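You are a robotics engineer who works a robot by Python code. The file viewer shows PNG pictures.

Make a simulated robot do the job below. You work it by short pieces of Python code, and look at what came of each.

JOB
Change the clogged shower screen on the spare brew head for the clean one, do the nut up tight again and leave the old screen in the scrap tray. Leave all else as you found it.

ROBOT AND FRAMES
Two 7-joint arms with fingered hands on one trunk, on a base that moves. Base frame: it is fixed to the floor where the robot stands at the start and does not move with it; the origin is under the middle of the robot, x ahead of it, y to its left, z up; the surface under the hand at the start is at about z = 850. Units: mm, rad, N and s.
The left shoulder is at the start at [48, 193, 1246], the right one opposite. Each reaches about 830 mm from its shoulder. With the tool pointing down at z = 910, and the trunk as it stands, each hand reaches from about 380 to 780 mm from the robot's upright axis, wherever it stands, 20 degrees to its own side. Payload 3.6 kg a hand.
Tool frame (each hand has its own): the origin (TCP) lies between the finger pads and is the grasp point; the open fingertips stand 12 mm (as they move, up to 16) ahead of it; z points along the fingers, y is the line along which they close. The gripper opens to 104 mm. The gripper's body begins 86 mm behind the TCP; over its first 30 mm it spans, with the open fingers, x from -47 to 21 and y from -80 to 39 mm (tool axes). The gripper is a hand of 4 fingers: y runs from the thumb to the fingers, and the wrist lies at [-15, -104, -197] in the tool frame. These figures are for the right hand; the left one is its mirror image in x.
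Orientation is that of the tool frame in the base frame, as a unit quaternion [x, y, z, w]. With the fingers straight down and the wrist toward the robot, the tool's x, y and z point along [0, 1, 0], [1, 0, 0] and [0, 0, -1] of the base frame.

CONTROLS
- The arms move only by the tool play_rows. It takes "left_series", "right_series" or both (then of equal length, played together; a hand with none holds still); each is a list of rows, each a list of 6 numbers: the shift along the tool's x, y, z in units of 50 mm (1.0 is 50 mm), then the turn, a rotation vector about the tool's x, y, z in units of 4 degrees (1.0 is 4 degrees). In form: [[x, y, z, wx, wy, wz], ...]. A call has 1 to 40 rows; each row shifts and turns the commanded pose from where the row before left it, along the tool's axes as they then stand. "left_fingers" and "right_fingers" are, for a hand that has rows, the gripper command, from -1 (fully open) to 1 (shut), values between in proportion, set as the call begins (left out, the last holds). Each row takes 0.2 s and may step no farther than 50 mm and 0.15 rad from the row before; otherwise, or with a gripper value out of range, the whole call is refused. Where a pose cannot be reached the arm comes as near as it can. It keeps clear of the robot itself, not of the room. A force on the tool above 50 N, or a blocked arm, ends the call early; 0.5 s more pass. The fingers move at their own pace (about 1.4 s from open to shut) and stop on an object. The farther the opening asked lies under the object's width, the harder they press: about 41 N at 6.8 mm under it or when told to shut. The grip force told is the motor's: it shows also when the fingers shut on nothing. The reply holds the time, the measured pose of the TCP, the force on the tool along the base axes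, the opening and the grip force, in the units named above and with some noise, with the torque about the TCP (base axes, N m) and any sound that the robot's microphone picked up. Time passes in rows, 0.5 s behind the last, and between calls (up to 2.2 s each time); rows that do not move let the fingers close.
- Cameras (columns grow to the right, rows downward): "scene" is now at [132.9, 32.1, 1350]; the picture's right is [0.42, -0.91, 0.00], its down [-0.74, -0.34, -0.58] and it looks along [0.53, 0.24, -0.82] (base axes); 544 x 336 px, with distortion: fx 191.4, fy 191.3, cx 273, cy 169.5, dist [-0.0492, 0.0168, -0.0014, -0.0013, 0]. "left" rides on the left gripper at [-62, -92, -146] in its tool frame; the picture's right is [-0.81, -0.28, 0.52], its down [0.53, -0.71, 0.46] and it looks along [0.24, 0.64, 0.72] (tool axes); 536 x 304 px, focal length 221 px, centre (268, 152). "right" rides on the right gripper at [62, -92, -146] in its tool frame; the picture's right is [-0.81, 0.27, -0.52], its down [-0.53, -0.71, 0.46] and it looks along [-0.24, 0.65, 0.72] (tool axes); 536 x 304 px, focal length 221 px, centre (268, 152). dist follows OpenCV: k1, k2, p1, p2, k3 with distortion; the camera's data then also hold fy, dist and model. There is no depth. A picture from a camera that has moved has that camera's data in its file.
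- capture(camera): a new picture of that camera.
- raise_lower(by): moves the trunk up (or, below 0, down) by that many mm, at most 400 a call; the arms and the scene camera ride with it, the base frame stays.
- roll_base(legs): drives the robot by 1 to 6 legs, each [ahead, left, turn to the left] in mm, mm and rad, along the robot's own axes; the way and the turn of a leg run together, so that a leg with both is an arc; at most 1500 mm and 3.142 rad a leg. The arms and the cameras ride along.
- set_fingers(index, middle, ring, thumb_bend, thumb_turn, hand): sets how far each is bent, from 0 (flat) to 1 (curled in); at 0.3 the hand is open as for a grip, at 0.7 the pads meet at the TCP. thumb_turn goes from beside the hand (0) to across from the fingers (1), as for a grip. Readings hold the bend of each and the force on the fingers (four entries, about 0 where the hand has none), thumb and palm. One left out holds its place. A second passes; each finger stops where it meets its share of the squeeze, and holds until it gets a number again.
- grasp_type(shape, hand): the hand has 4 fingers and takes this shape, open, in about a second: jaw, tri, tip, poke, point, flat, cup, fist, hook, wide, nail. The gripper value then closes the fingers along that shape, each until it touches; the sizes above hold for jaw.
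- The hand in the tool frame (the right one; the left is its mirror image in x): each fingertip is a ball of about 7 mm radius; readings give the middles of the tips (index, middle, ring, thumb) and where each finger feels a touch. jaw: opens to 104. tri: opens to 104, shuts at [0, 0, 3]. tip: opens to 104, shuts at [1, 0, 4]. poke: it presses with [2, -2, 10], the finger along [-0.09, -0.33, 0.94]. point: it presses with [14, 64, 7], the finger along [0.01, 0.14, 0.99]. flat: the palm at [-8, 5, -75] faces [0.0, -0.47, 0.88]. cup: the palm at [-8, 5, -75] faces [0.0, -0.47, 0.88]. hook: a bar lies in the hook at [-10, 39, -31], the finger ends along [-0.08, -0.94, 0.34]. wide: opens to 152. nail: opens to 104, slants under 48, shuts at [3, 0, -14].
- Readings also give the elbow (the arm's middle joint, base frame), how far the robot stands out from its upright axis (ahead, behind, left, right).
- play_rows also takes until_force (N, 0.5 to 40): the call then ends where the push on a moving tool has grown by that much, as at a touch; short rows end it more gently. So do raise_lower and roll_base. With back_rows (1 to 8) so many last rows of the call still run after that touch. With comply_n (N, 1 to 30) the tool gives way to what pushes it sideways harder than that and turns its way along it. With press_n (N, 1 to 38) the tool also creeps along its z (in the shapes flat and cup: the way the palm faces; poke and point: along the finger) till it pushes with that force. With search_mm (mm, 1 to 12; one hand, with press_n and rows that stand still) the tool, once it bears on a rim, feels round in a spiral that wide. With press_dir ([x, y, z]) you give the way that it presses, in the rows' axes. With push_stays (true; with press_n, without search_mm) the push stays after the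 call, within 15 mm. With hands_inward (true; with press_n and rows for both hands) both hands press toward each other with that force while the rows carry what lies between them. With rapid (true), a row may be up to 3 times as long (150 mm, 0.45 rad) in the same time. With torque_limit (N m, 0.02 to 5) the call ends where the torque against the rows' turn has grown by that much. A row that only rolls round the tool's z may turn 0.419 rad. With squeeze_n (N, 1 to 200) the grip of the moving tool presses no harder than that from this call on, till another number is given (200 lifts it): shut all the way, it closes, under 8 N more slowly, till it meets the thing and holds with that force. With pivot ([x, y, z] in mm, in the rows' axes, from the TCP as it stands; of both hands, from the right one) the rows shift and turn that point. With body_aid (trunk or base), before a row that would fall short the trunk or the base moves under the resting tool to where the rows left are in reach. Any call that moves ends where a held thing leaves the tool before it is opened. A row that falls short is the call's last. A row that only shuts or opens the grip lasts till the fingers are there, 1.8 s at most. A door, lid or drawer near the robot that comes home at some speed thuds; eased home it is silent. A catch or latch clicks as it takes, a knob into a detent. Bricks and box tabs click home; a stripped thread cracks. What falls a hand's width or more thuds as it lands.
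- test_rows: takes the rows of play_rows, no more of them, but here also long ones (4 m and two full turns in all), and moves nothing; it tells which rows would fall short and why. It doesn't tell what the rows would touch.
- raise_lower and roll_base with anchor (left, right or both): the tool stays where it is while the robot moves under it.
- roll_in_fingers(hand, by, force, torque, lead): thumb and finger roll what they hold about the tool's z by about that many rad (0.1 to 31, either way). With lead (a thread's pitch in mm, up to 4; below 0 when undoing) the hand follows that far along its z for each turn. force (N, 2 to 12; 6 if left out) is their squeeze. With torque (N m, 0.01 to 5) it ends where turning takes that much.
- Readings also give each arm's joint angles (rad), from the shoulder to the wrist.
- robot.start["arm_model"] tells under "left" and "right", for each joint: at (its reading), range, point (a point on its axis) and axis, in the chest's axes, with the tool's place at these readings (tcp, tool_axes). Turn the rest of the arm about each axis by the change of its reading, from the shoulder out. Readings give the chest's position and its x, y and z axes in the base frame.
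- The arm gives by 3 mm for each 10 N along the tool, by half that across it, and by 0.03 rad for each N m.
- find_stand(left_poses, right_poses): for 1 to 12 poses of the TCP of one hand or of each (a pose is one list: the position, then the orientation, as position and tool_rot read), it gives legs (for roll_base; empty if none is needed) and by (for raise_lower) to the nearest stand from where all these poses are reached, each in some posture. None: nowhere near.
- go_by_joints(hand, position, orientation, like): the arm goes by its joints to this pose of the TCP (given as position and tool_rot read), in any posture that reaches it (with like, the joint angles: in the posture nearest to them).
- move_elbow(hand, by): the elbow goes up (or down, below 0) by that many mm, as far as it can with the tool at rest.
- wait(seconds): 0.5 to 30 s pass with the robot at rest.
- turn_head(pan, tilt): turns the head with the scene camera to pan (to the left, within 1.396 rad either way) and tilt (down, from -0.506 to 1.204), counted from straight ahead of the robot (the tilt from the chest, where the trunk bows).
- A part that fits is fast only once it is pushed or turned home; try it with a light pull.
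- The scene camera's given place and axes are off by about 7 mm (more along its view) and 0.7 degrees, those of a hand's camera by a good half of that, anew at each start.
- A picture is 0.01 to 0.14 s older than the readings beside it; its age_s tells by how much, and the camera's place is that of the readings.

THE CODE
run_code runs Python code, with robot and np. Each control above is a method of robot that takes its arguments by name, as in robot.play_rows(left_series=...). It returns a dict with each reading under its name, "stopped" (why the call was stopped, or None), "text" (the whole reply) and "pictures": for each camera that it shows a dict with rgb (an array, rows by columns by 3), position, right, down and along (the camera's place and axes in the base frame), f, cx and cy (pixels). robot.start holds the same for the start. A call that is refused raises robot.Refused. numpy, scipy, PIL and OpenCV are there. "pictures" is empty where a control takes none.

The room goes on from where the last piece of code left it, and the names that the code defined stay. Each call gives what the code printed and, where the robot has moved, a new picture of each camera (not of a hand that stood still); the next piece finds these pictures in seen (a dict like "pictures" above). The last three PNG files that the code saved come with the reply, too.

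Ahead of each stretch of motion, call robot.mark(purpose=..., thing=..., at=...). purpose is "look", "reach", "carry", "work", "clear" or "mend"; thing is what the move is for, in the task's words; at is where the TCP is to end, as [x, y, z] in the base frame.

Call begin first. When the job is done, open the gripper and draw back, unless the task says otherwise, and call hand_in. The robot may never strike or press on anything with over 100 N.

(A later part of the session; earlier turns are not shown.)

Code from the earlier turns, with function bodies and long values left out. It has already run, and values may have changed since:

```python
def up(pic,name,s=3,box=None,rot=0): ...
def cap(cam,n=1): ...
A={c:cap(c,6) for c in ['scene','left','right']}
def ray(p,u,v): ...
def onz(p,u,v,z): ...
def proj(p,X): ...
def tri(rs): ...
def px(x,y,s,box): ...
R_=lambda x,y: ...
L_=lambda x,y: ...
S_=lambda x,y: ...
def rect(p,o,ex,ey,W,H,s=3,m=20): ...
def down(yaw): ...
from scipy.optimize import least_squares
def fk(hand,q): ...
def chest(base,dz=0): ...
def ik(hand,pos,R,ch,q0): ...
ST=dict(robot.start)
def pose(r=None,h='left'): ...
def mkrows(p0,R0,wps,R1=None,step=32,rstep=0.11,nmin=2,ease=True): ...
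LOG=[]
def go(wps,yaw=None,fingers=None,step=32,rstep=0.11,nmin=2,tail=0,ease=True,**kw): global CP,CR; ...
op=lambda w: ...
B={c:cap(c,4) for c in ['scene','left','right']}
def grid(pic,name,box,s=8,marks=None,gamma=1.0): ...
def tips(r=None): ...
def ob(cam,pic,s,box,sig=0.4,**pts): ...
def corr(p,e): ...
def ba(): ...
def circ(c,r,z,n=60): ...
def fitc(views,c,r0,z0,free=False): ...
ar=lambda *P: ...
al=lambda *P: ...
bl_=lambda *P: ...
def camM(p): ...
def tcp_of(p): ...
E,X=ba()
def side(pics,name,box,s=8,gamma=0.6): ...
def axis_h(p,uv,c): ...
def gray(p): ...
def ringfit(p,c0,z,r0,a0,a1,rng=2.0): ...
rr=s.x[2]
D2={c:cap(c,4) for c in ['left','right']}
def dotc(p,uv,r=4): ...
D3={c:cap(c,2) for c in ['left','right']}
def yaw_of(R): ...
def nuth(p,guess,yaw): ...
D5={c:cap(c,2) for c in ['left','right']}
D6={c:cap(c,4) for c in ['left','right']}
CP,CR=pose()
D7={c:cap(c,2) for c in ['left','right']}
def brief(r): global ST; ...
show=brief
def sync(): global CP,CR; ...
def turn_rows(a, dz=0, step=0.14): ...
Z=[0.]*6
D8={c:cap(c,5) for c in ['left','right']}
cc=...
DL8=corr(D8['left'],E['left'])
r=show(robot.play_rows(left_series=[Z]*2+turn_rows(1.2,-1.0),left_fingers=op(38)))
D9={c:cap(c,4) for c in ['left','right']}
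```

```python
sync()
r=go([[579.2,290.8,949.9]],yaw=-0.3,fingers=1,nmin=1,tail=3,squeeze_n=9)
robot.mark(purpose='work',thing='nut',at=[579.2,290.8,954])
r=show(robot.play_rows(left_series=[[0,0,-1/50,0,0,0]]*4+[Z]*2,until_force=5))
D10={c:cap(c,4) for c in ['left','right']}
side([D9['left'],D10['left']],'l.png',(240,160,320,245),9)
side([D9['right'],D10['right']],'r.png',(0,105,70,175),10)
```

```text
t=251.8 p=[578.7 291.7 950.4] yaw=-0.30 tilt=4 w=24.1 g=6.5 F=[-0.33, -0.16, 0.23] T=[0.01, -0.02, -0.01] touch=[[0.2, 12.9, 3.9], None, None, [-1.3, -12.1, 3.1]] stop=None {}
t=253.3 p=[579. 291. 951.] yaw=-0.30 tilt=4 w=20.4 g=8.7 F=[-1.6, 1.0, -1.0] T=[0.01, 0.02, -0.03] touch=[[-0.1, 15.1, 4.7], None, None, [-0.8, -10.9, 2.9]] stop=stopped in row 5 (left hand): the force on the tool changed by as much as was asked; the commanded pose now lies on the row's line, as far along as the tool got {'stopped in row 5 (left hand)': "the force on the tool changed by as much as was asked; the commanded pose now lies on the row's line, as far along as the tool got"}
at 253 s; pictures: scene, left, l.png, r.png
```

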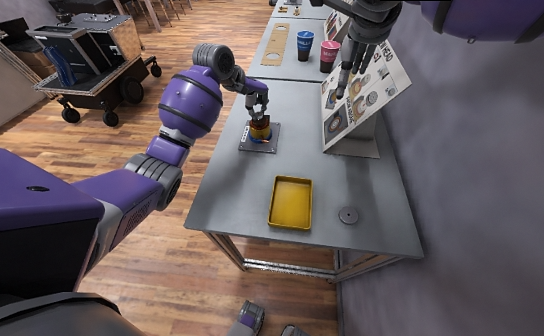

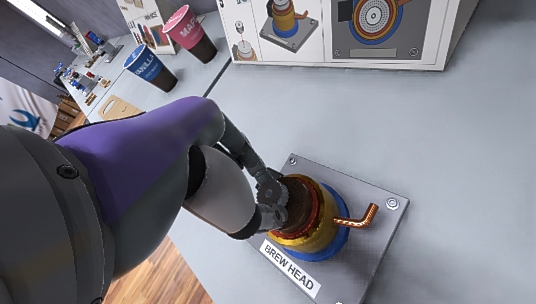

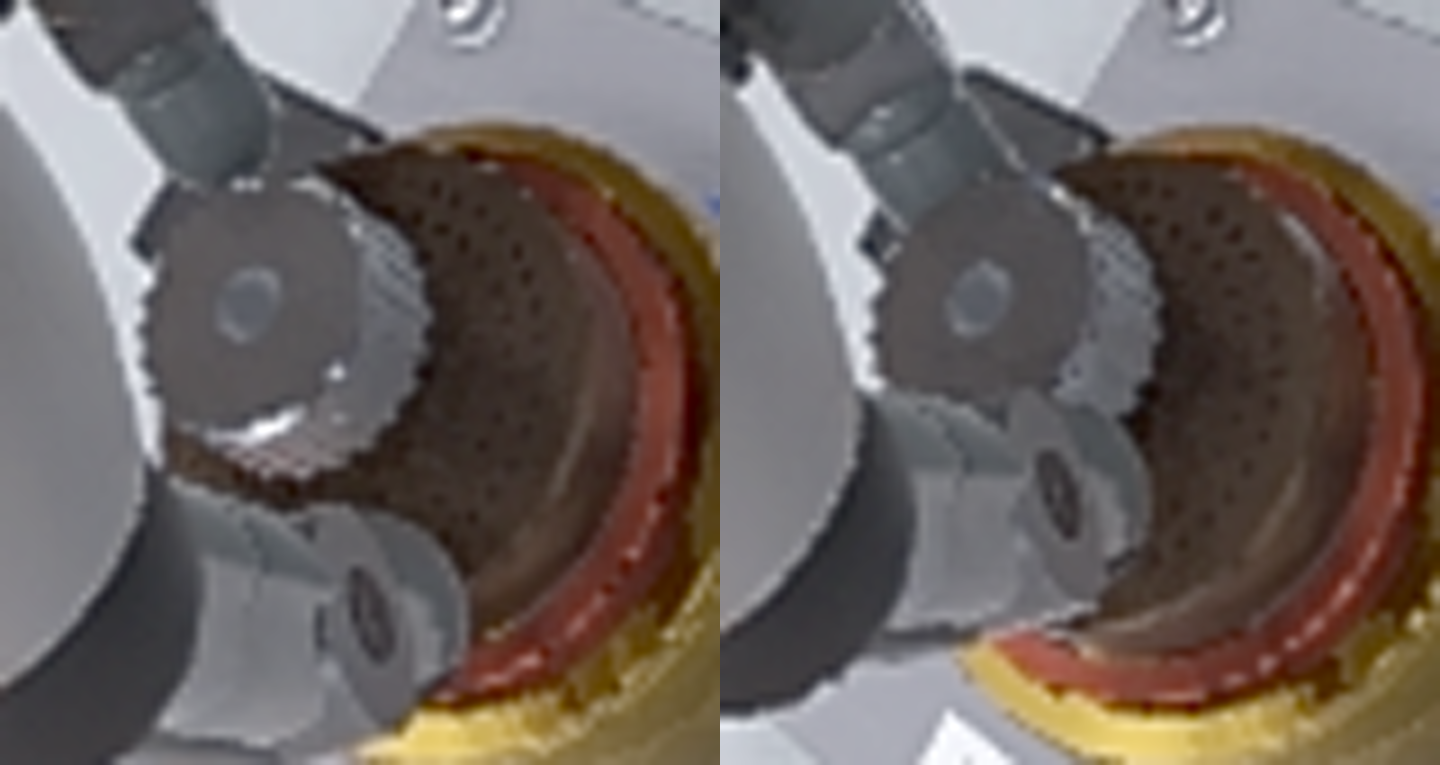

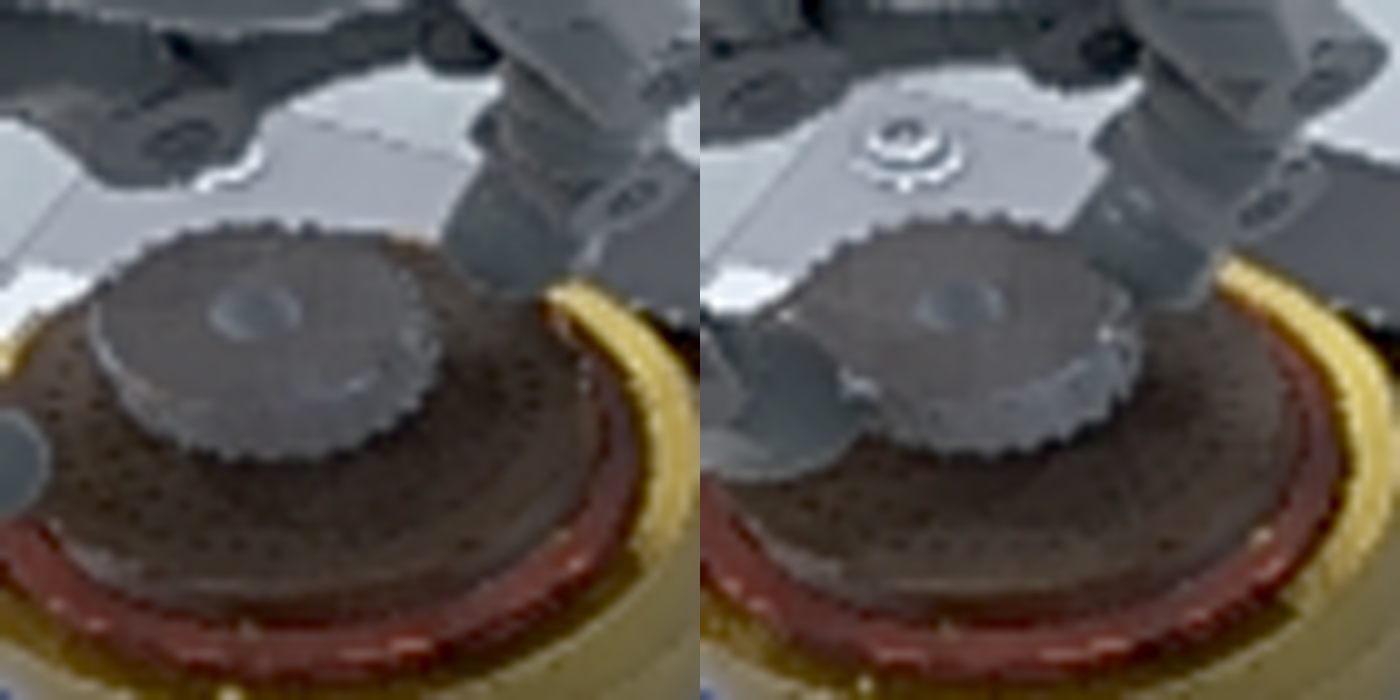

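```python
robot.mark(purpose='work',thing='nut',at=[579,291,951.5])
r=show(robot.play_rows(left_series=turn_rows(-0.3,0.2,step=0.08)+[Z]*2,squeeze_n=14,left_fingers=1.0))
print(r['left_finger forces'],r['left_fingertips'])
D11={c:cap(c,4) for c in ['left','right']}
side([D10['left'],D11['left']],'l.png',(245,165,305,225),12)
side([D10['right'],D11['right']],'r.png',(0,105,70,175),10)
```

```text
t=254.8 p=[578.2 291.1 951.8] yaw=-0.01 tilt=7 w=21.6 g=14.1 F=[-0.68, 0.48, -0.54] T=[0.01, 0.01, 0.04] touch=[[-0.1, 13.8, 3.3], None, None, [-1.9, -9.9, 3.5]] stop=None {}
[13.2, 0.0, 0.0, 0.0, 13.7, 0.0] [[-1.0, 18.7, 2.6], [9.3, -1.8, -59.1], [24.4, -3.6, -66.1], [0.0, -14.9, 3.1]]
at 255 s; pictures: scene, left, l.png, r.png
```

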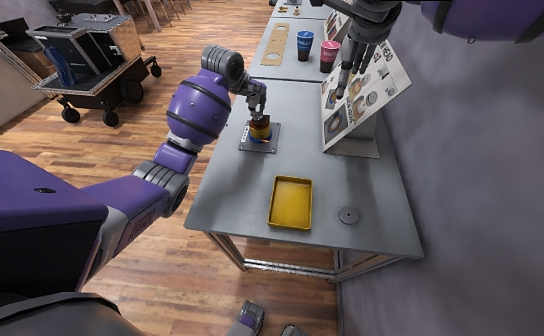

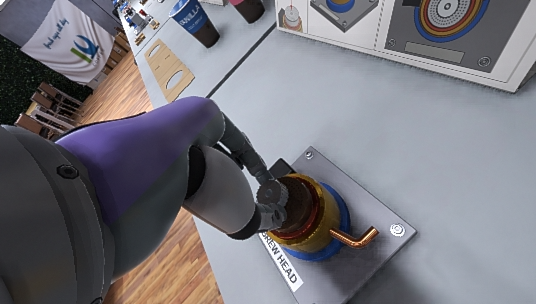

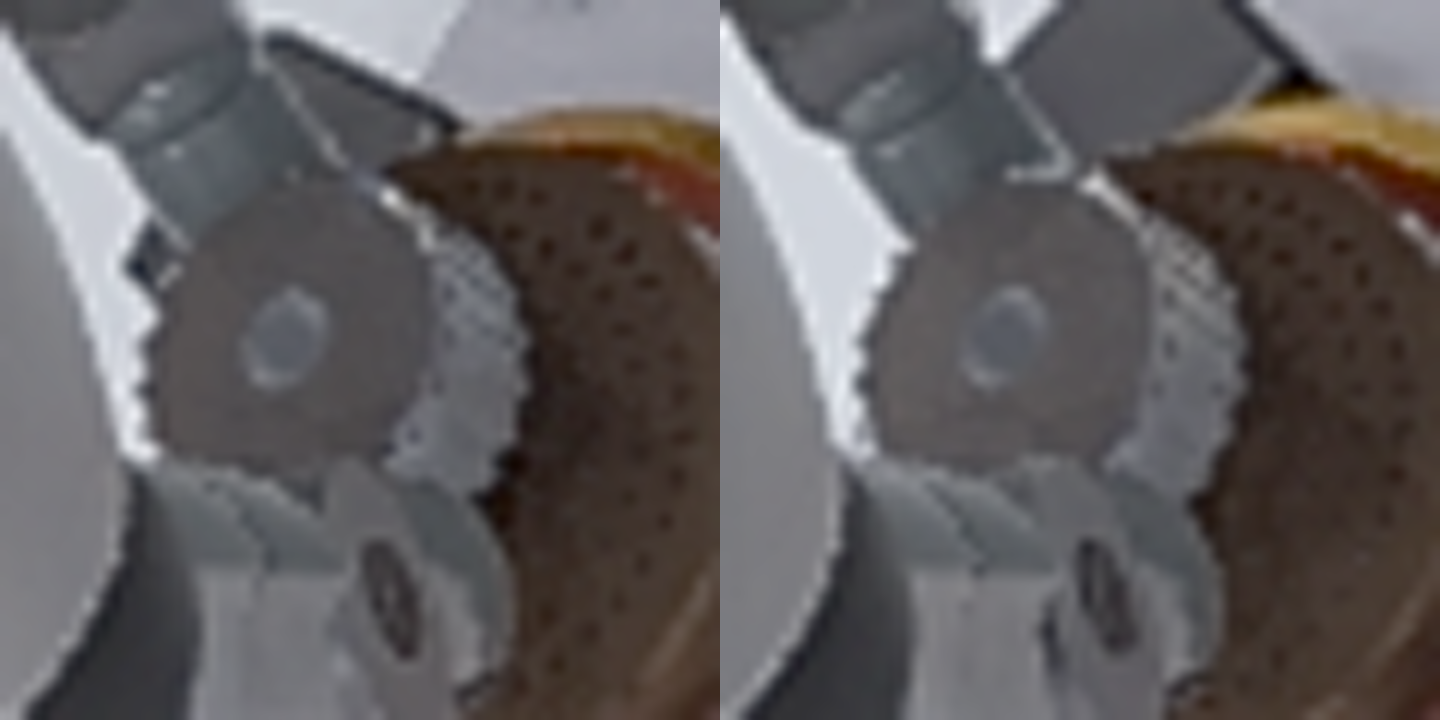

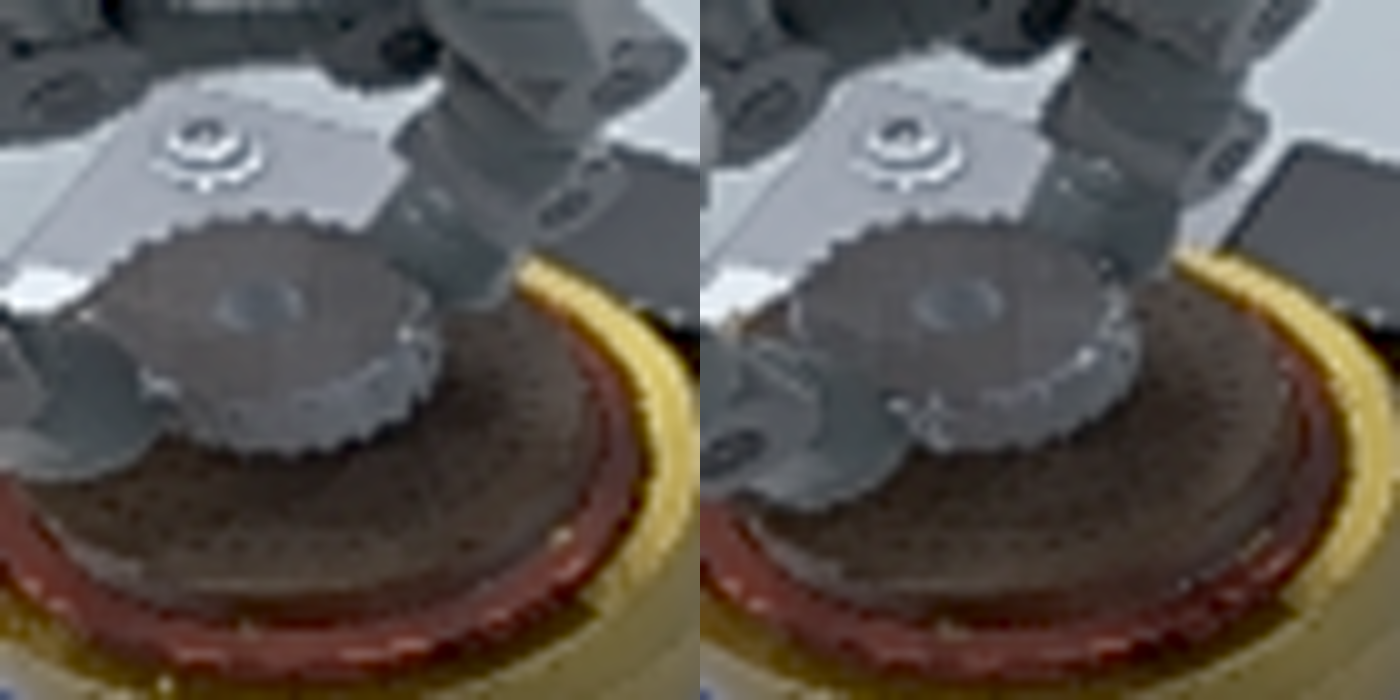

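```python
r=show(robot.play_rows(left_series=turn_rows(-0.8,0.4,step=0.08)+[Z]*2,pivot=[-0.7,1.8,0],torque_limit=0.15))
print(r['left_finger forces'],r['left_fingertips'])
D12={c:cap(c,4) for c in ['left']}
side([D11['left'],D12['left']],'l.png',(245,165,305,225),12)
```

```text
t=257.7 p=[578.6 290.6 951.4] yaw=0.80 tilt=4 w=21.3 g=14.2 F=[-2.16, -1.24, -1.02] T=[0.04, 0.0, -0.02] touch=[[0.7, 13.0, 3.2], None, None, [-1.2, -11.0, 2.1]] stop=None {}
[11.5, 0.1, 0.1, 0.0, 14.0, 0.0] [[0.6, 18.2, 3.2], [9.3, -1.8, -59.1], [24.4, -3.6, -66.1], [-1.1, -15.9, 2.9]]
at 258 s; pictures: scene, left, l.png
```

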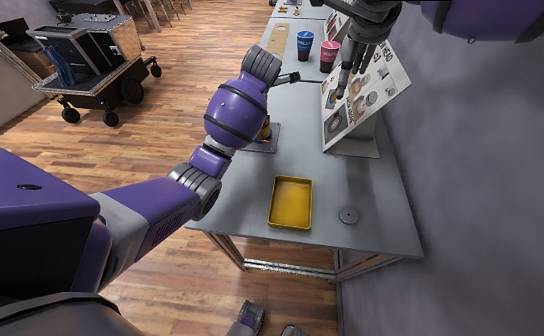

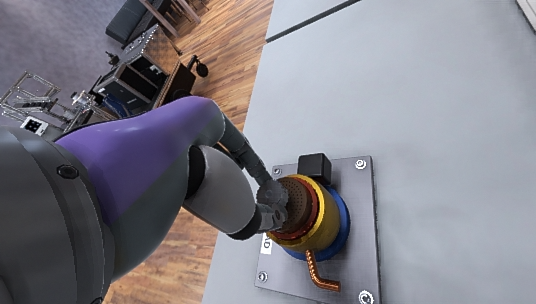

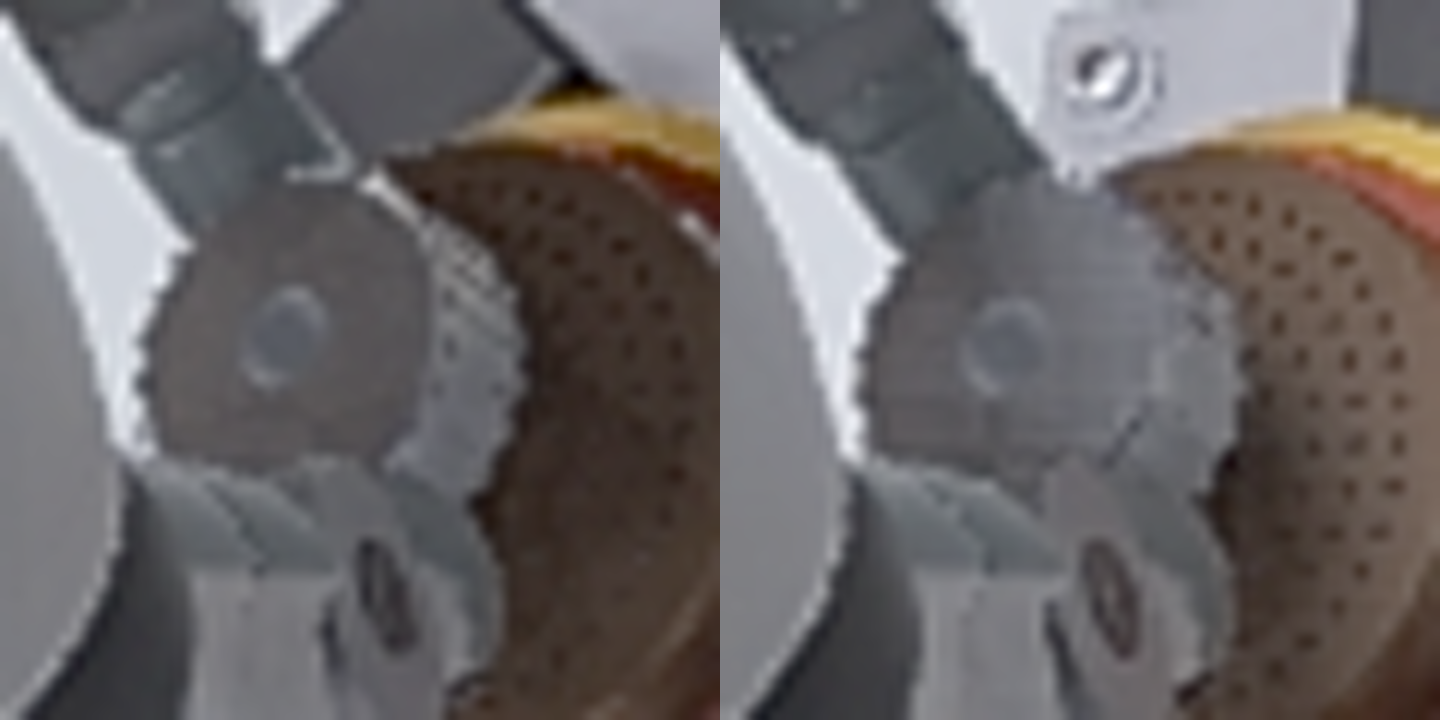

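```python
r=show(robot.play_rows(left_series=[[0,0.6/50*-1,-1/50,0,0,0]]+[[0,0,-1/50,0,0,0]]*4+[Z]*2,until_force=6))
print(r['left_finger forces'],r['left_fingertips'])
D13={c:cap(c,4) for c in ['left']}
side([D12['left'],D13['left']],'l.png',(245,165,325,245),9)
cc=nuth(corr(D13['left'],E['left']),px(288,343,12,(245,165)),0.8)
```

```text
t=259.3 p=[579.2 289.6 956.1] yaw=0.80 tilt=4 w=20.9 g=13.9 F=[-0.08, -0.2, -0.3] T=[0.01, 0.0, 0.01] touch=[[0.0, 13.8, 3.1], None, None, [0.0, -10.4, 3.0]] stop=None {}
[13.2, 0.1, 0.0, 0.0, 13.0, 0.1] [[0.6, 18.2, 3.2], [9.3, -1.8, -59.1], [24.4, -3.6, -66.1], [0.6, -15.1, 3.1]]
[267.18 193.39] -0.1 [577.95 290.93] (array([578.08, 290.91, 959.12]), np.float64(0.13645594025149888)) [ 559.8   178.2  1107.64]
at 259 s; pictures: scene, left, l.png
```

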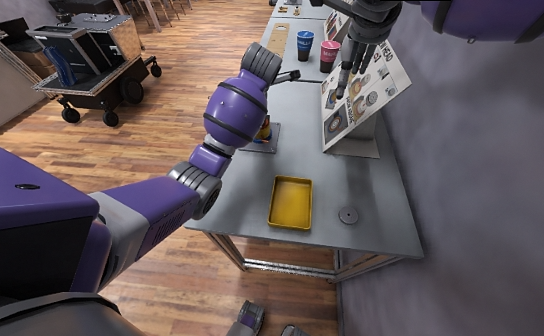

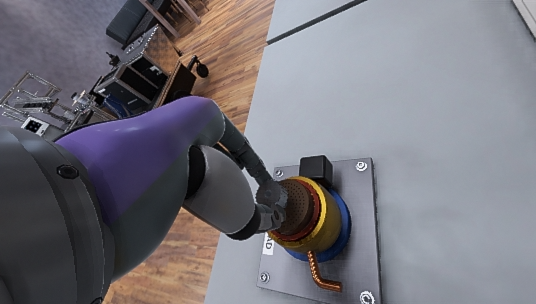

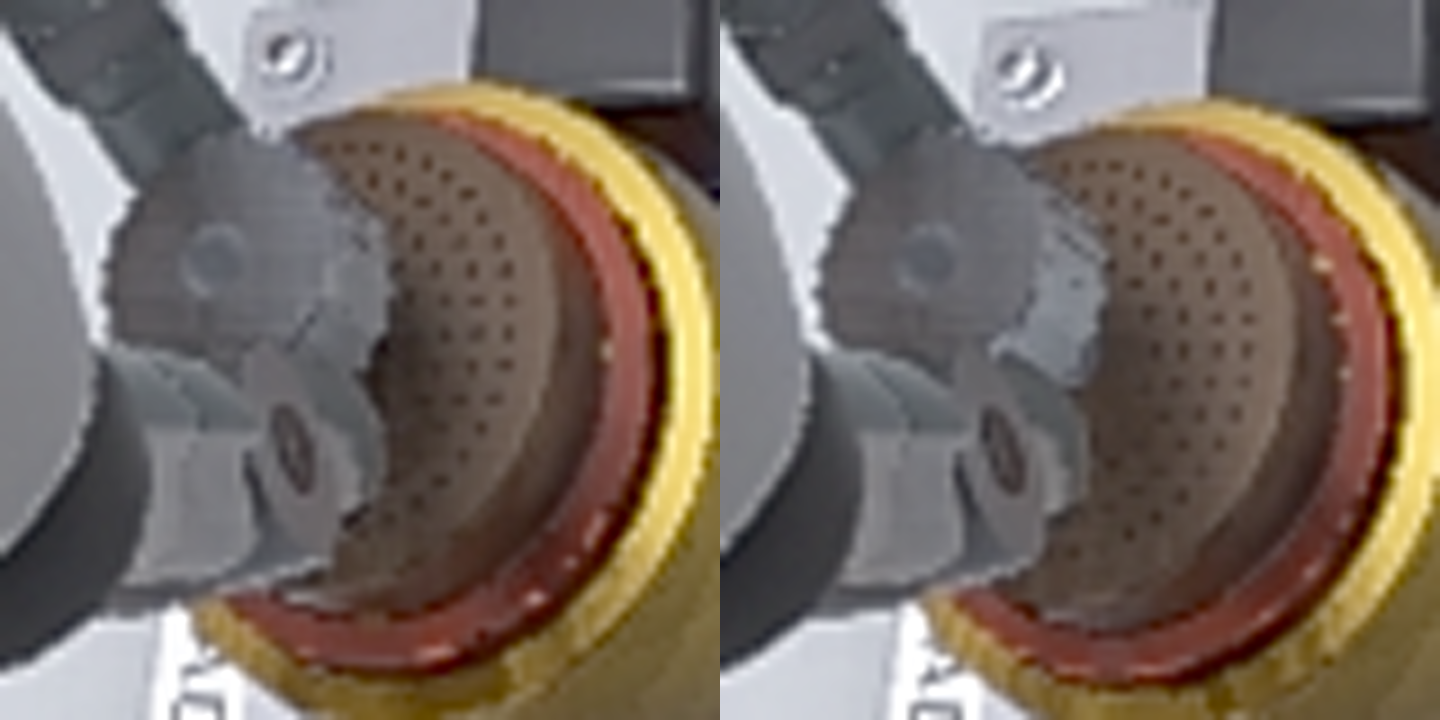

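```python
HOLD_NUT=dict(ST); PIC_NUT=D13['left']
sync()
robot.mark(purpose='carry',thing='nut',at=[430,280,867])
r=go([CP+[0,0,18]],step=9)
N0={c:cap(c,3) for c in ['left']}
r=go([[545,288,985],[470,283,955],[432,280,905],[430,280,880]],yaw=0,step=30)
N1={c:cap(c,4) for c in ['left','right','scene']}
up(N1['left'],'l.png',3); grid(N1['right'],'r.png',(0,110,85,190),12,None,0.7); grid(N0['left'],'s.png',(245,165,335,250),12,None,0.7)
```

```text
t=260.2 p=[578.5 289.5 974.3] yaw=0.80 tilt=4 w=20.9 g=13.9 F=[0.1, -0.3, -0.5] T=[0.01, -0.01, 0.0] touch=[[-0.2, 14.0, 2.7], None, None, [-0.1, -9.4, 2.9]] stop=None {}
t=262.7 p=[429.9 279.2 880.6] yaw=0.01 tilt=2 w=20.9 g=13.8 F=[-0.6, 0.2, -1.1] T=[0.04, -0.01, -0.01] touch=[[0.0, 13.7, 3.2], None, None, [-0.3, -9.8, 3.4]] stop=None {}
at 263 s; pictures: scene, left, l.png, r.png, s.png
```

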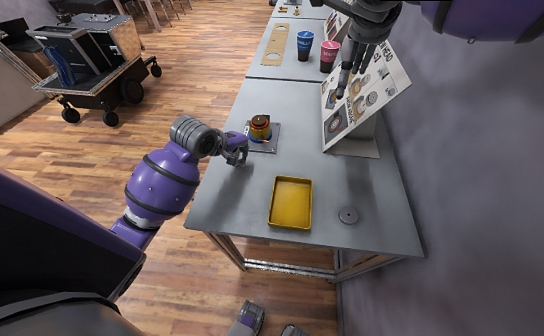

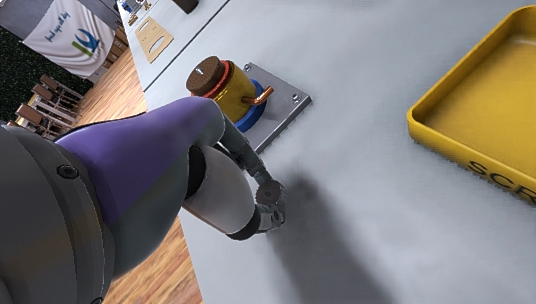

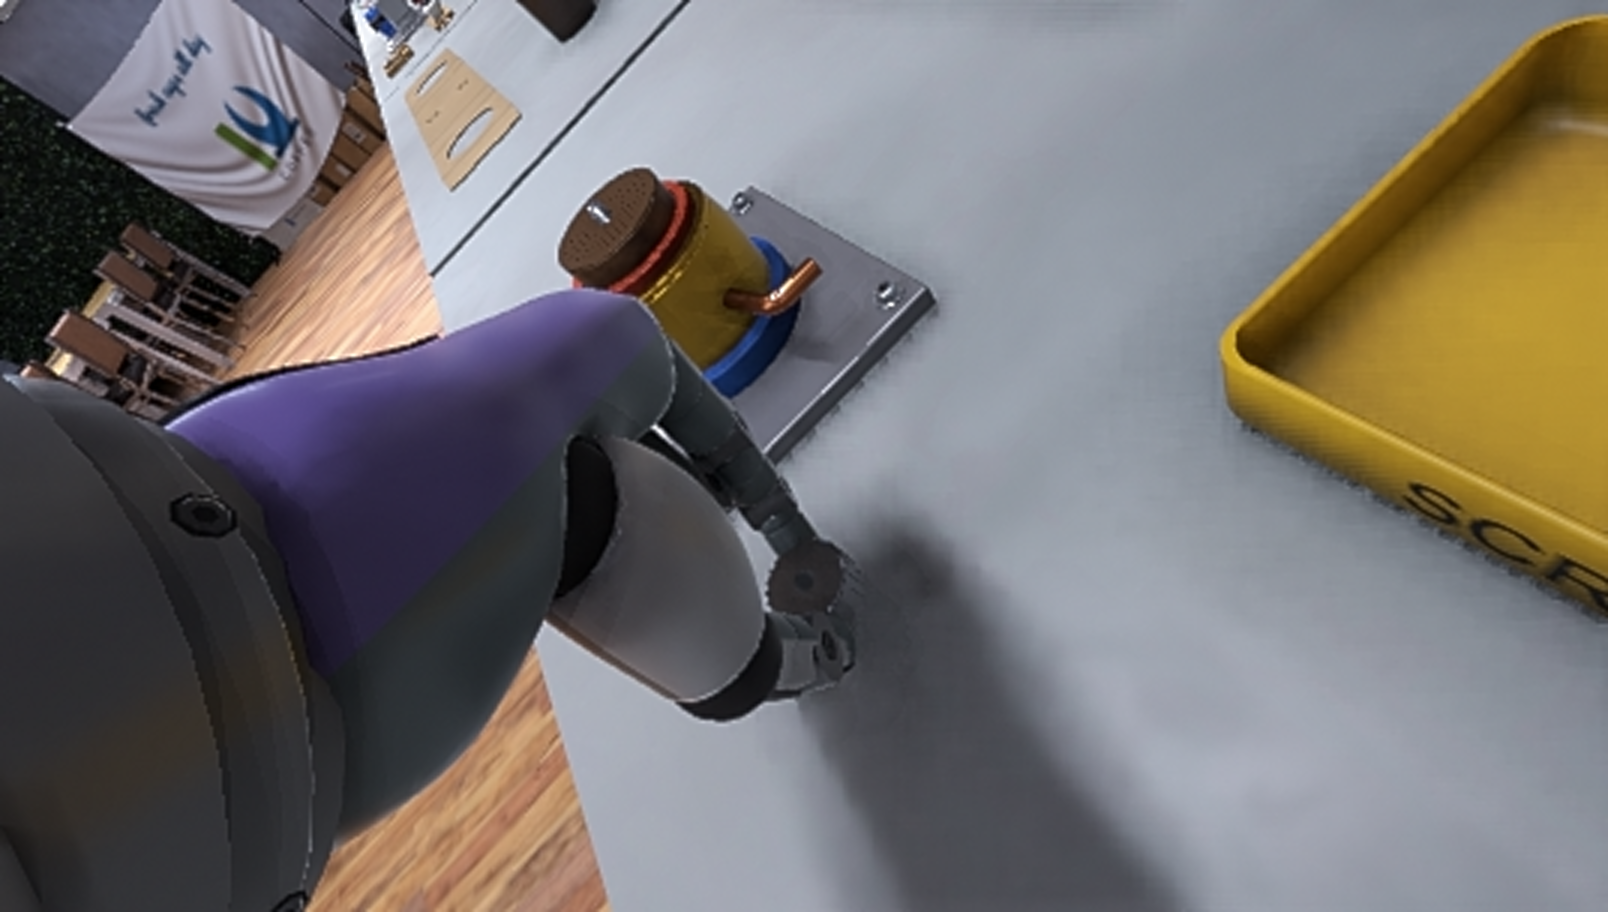

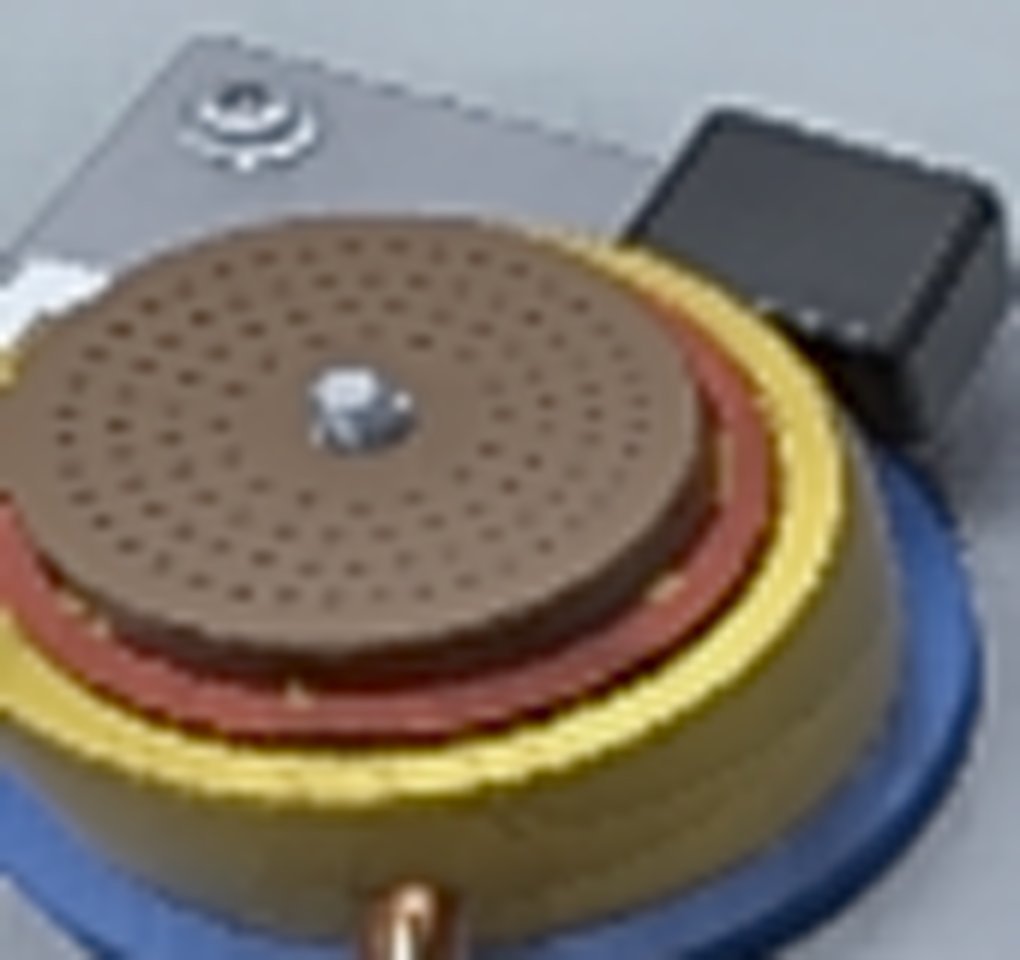

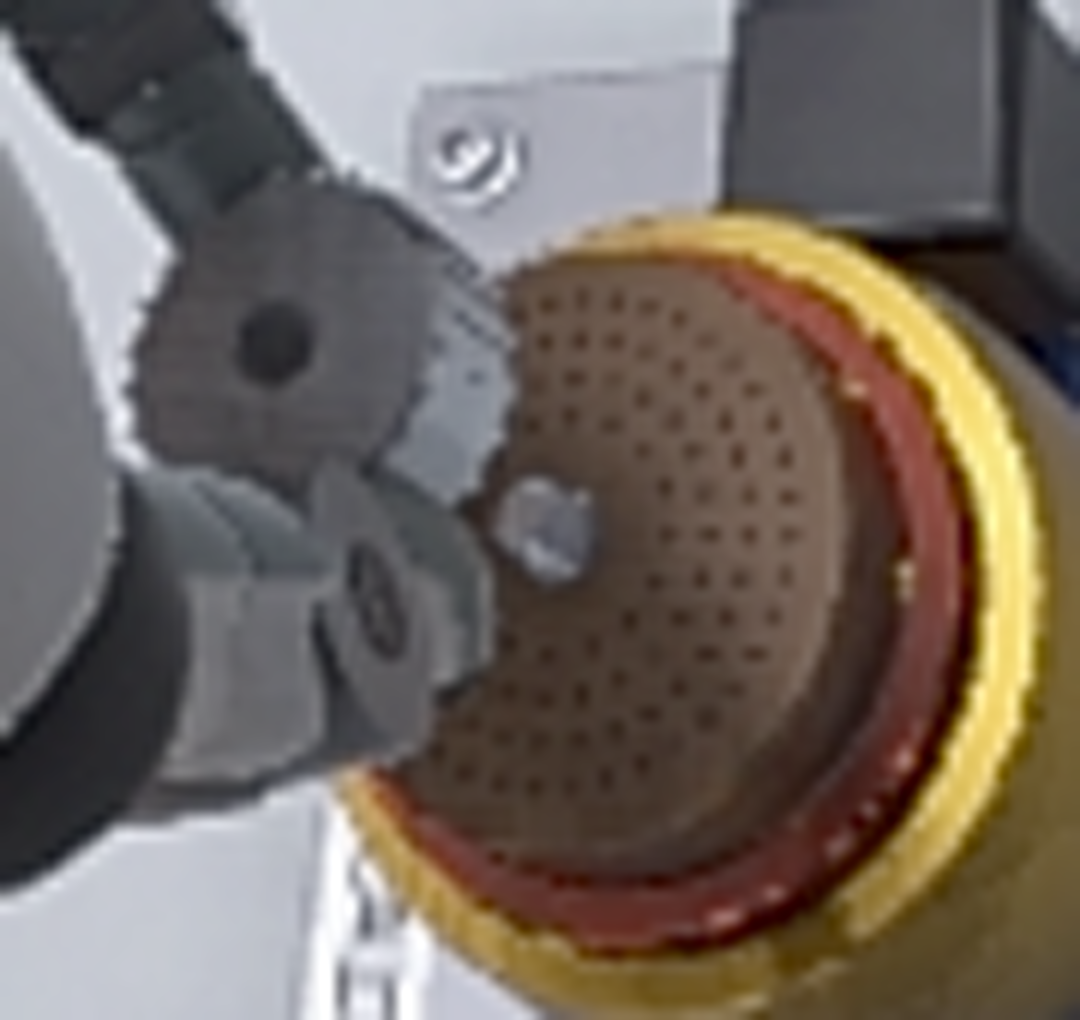

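```python
r=show(robot.play_rows(left_series=[[0,0,4/50,0,0,0]]*2+[[0,0,2/50,0,0,0]]*7,until_force=2.0))
print(r['left_finger forces'])
N2={c:cap(c,4) for c in ['left','scene']}
side([N1['left'],N2['left']],'l.png',(245,165,305,240),12,0.7)
grid(N2['left'],'r.png',(175,45,275,135),11,None,0.7)
```

```text
t=264.9 p=[428.8 279.9 864.4] yaw=0.01 tilt=2 w=20.0 g=14.4 F=[0.6, -0.4, 1.2] T=[0.03, 0.0, -0.02] touch=[[-0.1, 13.6, 3.2], None, None, [0.3, -10.5, 2.3]] stop=stopped in row 9 (left hand): the force on the tool changed by as much as was asked; the commanded pose now lies on the row's line, as far along as the tool got {'stopped in row 9 (left hand)': "the force on the tool changed by as much as was asked; the commanded pose now lies on the row's line, as far along as the tool got"}
[12.6, 0.1, 0.1, 0.0, 12.6, 0.1]
at 265 s; pictures: scene, left, l.png, r.png
```

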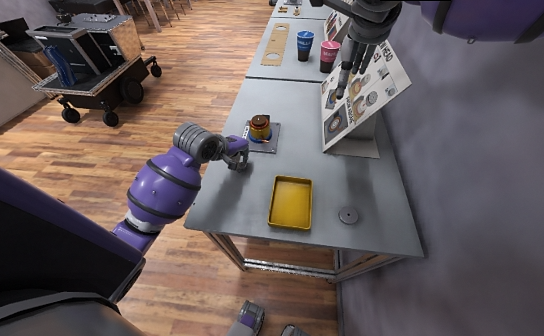

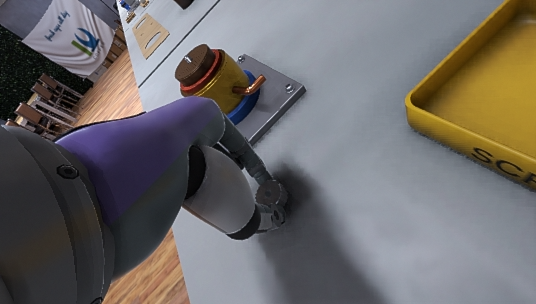

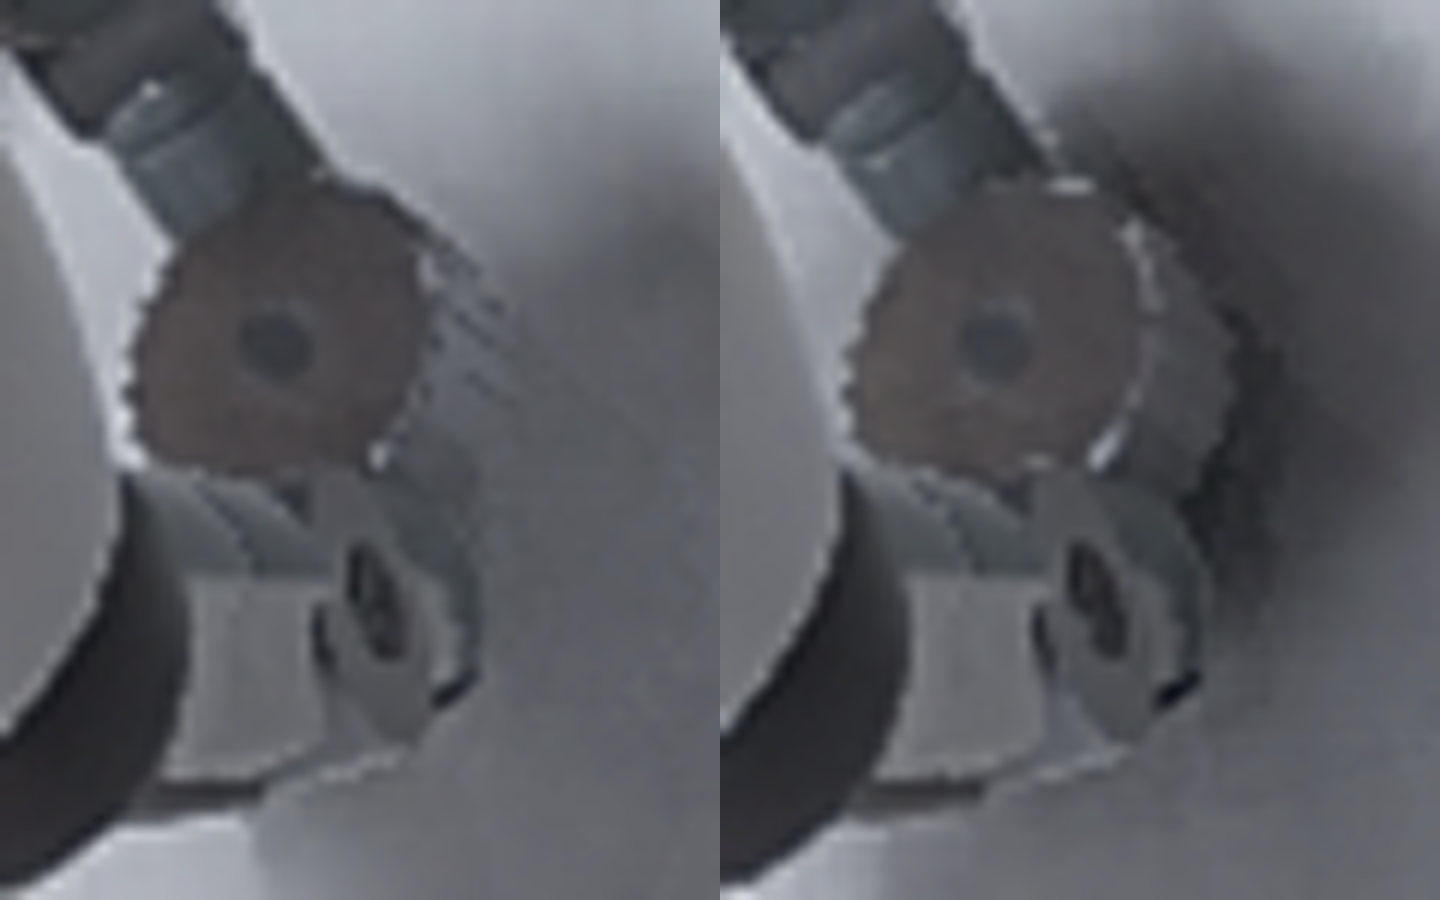

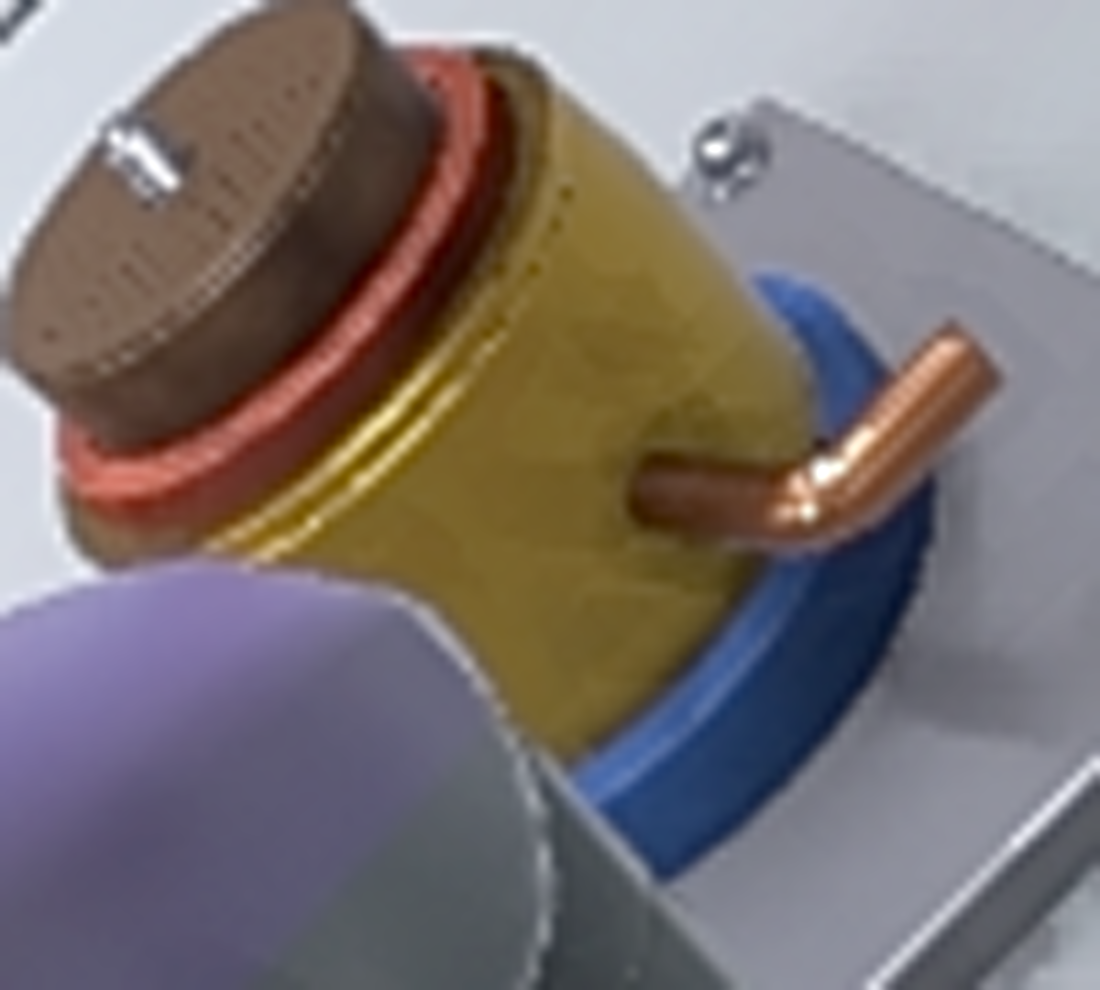

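```python
NUT_DOWN=dict(ST)
NL=corr(N2['left'],E['left'])
nl=lambda *P:(NL,[px(x,y,11,(175,45)) for x,y in P])
ax=np.array([578.6,290.4])
# screen top from this view: fixed radius, free z
for nm,r0,pts in [('screen top',24.5,[(355,25),(300,190),(200,300),(70,372),(5,300),(60,190),(200,50)]),('skirt meets gasket',24.7,[(440,130),(380,250),(280,360),(160,435)]),('gasket outer top',29,[(485,110),(420,250),(300,380),(170,485),(80,485)]),('brass',34,[(550,110),(490,300),(380,440),(260,545)])]:
    def f(x): return [np.linalg.norm(onz(NL,*uv,x[0])[:2]-ax)-r0 for uv in nl(*pts)[1]]
    s=least_squares(f,[925]); print(nm,s.x,s.fun)
print('stud top',axis_h(NL,px(120,135,11,(175,45)),ax),'stud base',axis_h(NL,px(165,180,11,(175,45)),ax))
grid(NL,'r.png',(170,35,235,105),15,[proj(NL,circ(ax,24.5,930)),proj(NL,circ(ax,24.5,918)),proj(NL,circ(ax,29,918))],0.7)
```

```text
screen top [931.63] [-1.19  0.46  0.32 -1.25 -0.11  0.64 -0.72]
skirt meets gasket [922.76] [ 1.05  0.39 -0.35 -0.95]
gasket outer top [921.55] [ 1.09  0.28 -1.42  0.99 -0.55]
brass [915.24] [-1.32 -0.92 -0.09  1.59]
stud top (array([578.49, 290.76, 938.17]), np.float64(0.3808941833052979)) stud base (array([578.45, 290.86, 932.61]), np.float64(0.48505459018543456))
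at 265 s; pictures: r.png
```

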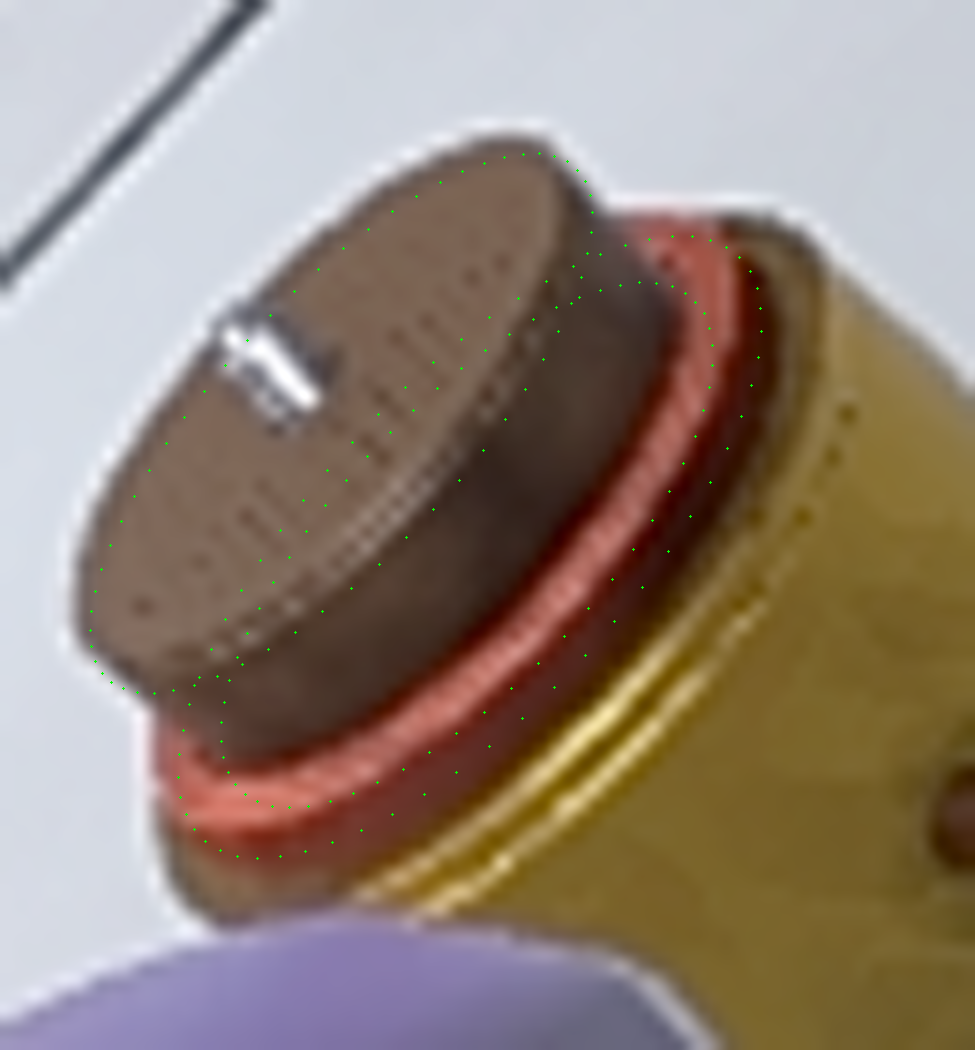

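```python
sync()
robot.mark(purpose='clear',thing='nut',at=[429,280,895])
rows=[Z]*2+mkrows(CP,CR,[CP+[0,0,28]],CR,step=14)
r=show(robot.play_rows(left_series=rows,left_fingers=op(44))); CP=CP+[0,0,28]
N3={c:cap(c,3) for c in ['left']}; ST_N3=dict(ST)
robot.mark(purpose='reach',thing='clogged shower screen',at=[579,290.6,932])
r=go([[455,282,950],[520,287,975],[579.2,290.8,968]],yaw=0,fingers=op(66),step=34)
r=show(robot.grasp_type(shape='tri',hand='left')); print(r['left_fingertips'])
S0={c:cap(c,3) for c in ['left','right']}
grid(N3['left'],'s.png',(245,165,335,250),10,None,0.7)
```

```text
t=267.3 p=[429.7 279.3 892.9] yaw=0.01 tilt=2 w=44.4 g=0.2 F=[-0.4, 0.1, -0.4] T=[0.02, -0.02, -0.01] touch=None stop=None {}
t=269.3 p=[577.3 289.8 967.8] yaw=-0.00 tilt=2 w=66.1 g=0.0 F=[0.3, 0.1, 0.5] T=[0.01, -0.01, -0.03] touch=None stop=None {}
t=270.2 p=[577.2 289.8 968. ] yaw=-0.00 tilt=3 w=101.4 g=0.0 F=[-0.1, -0.2, 0.6] T=[0.0, 0.02, -0.01] touch=None stop=None {}
[[-9.6, 58.6, 2.8], [8.7, 53.7, 4.5], [25.0, -7.0, -56.0], [-0.1, -59.5, 2.6]]
at 270 s; pictures: scene, left, s.png
```

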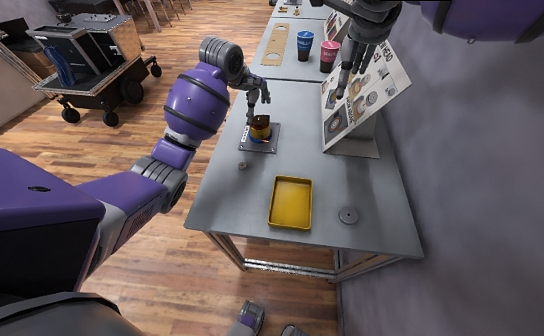

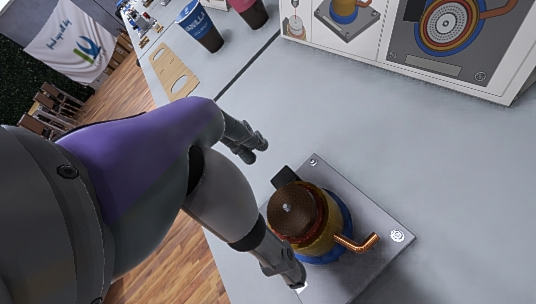

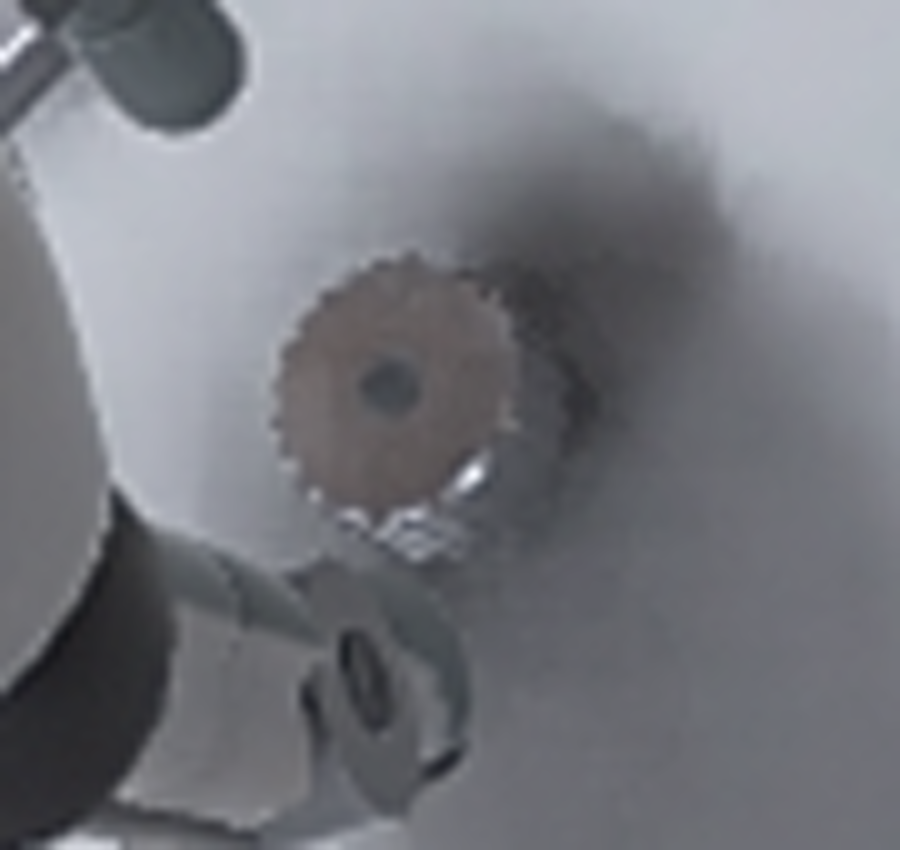

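```python
AR=corr(A['right'],E['right']); BL=corr(B['left'],E['left'])
bx=tri([ray(AR,*px(660,205,8,(0,100))),ray(BL,*px(457,234,7,(235,145)))]); print(bx)
assert bx[0][2]<918
sync()
r=go([[579.2,290.8,936]],yaw=0,fingers=op(62),step=12)
print(r['left_fingertips'])
S1={c:cap(c,3) for c in ['left','right']}
SL=corr(S1['left'],E['left'])
grid(SL,'l.png',(225,140,335,265),8,[proj(SL,circ(ax,24.5,931)),proj(SL,tips()[[0,1,3]])],0.7)
grid(S1['right'],'r.png',(0,90,110,200),9,None,0.7)
```

```text
(array([642.72, 283.19, 902.91]), array([0.02, 0.02]))
t=271.5 p=[581.  291.9 936.9] yaw=-0.00 tilt=2 w=60.2 g=0.1 F=[-1.2, -0.5, -0.6] T=[-0.01, 0.01, -0.03] touch=None stop=None {}
[[-8.6, 35.6, 4.3], [9.0, 36.7, 4.0], [25.0, -7.0, -56.0], [0.4, -39.2, 3.3]]
at 271 s; pictures: scene, left, l.png, r.png
```

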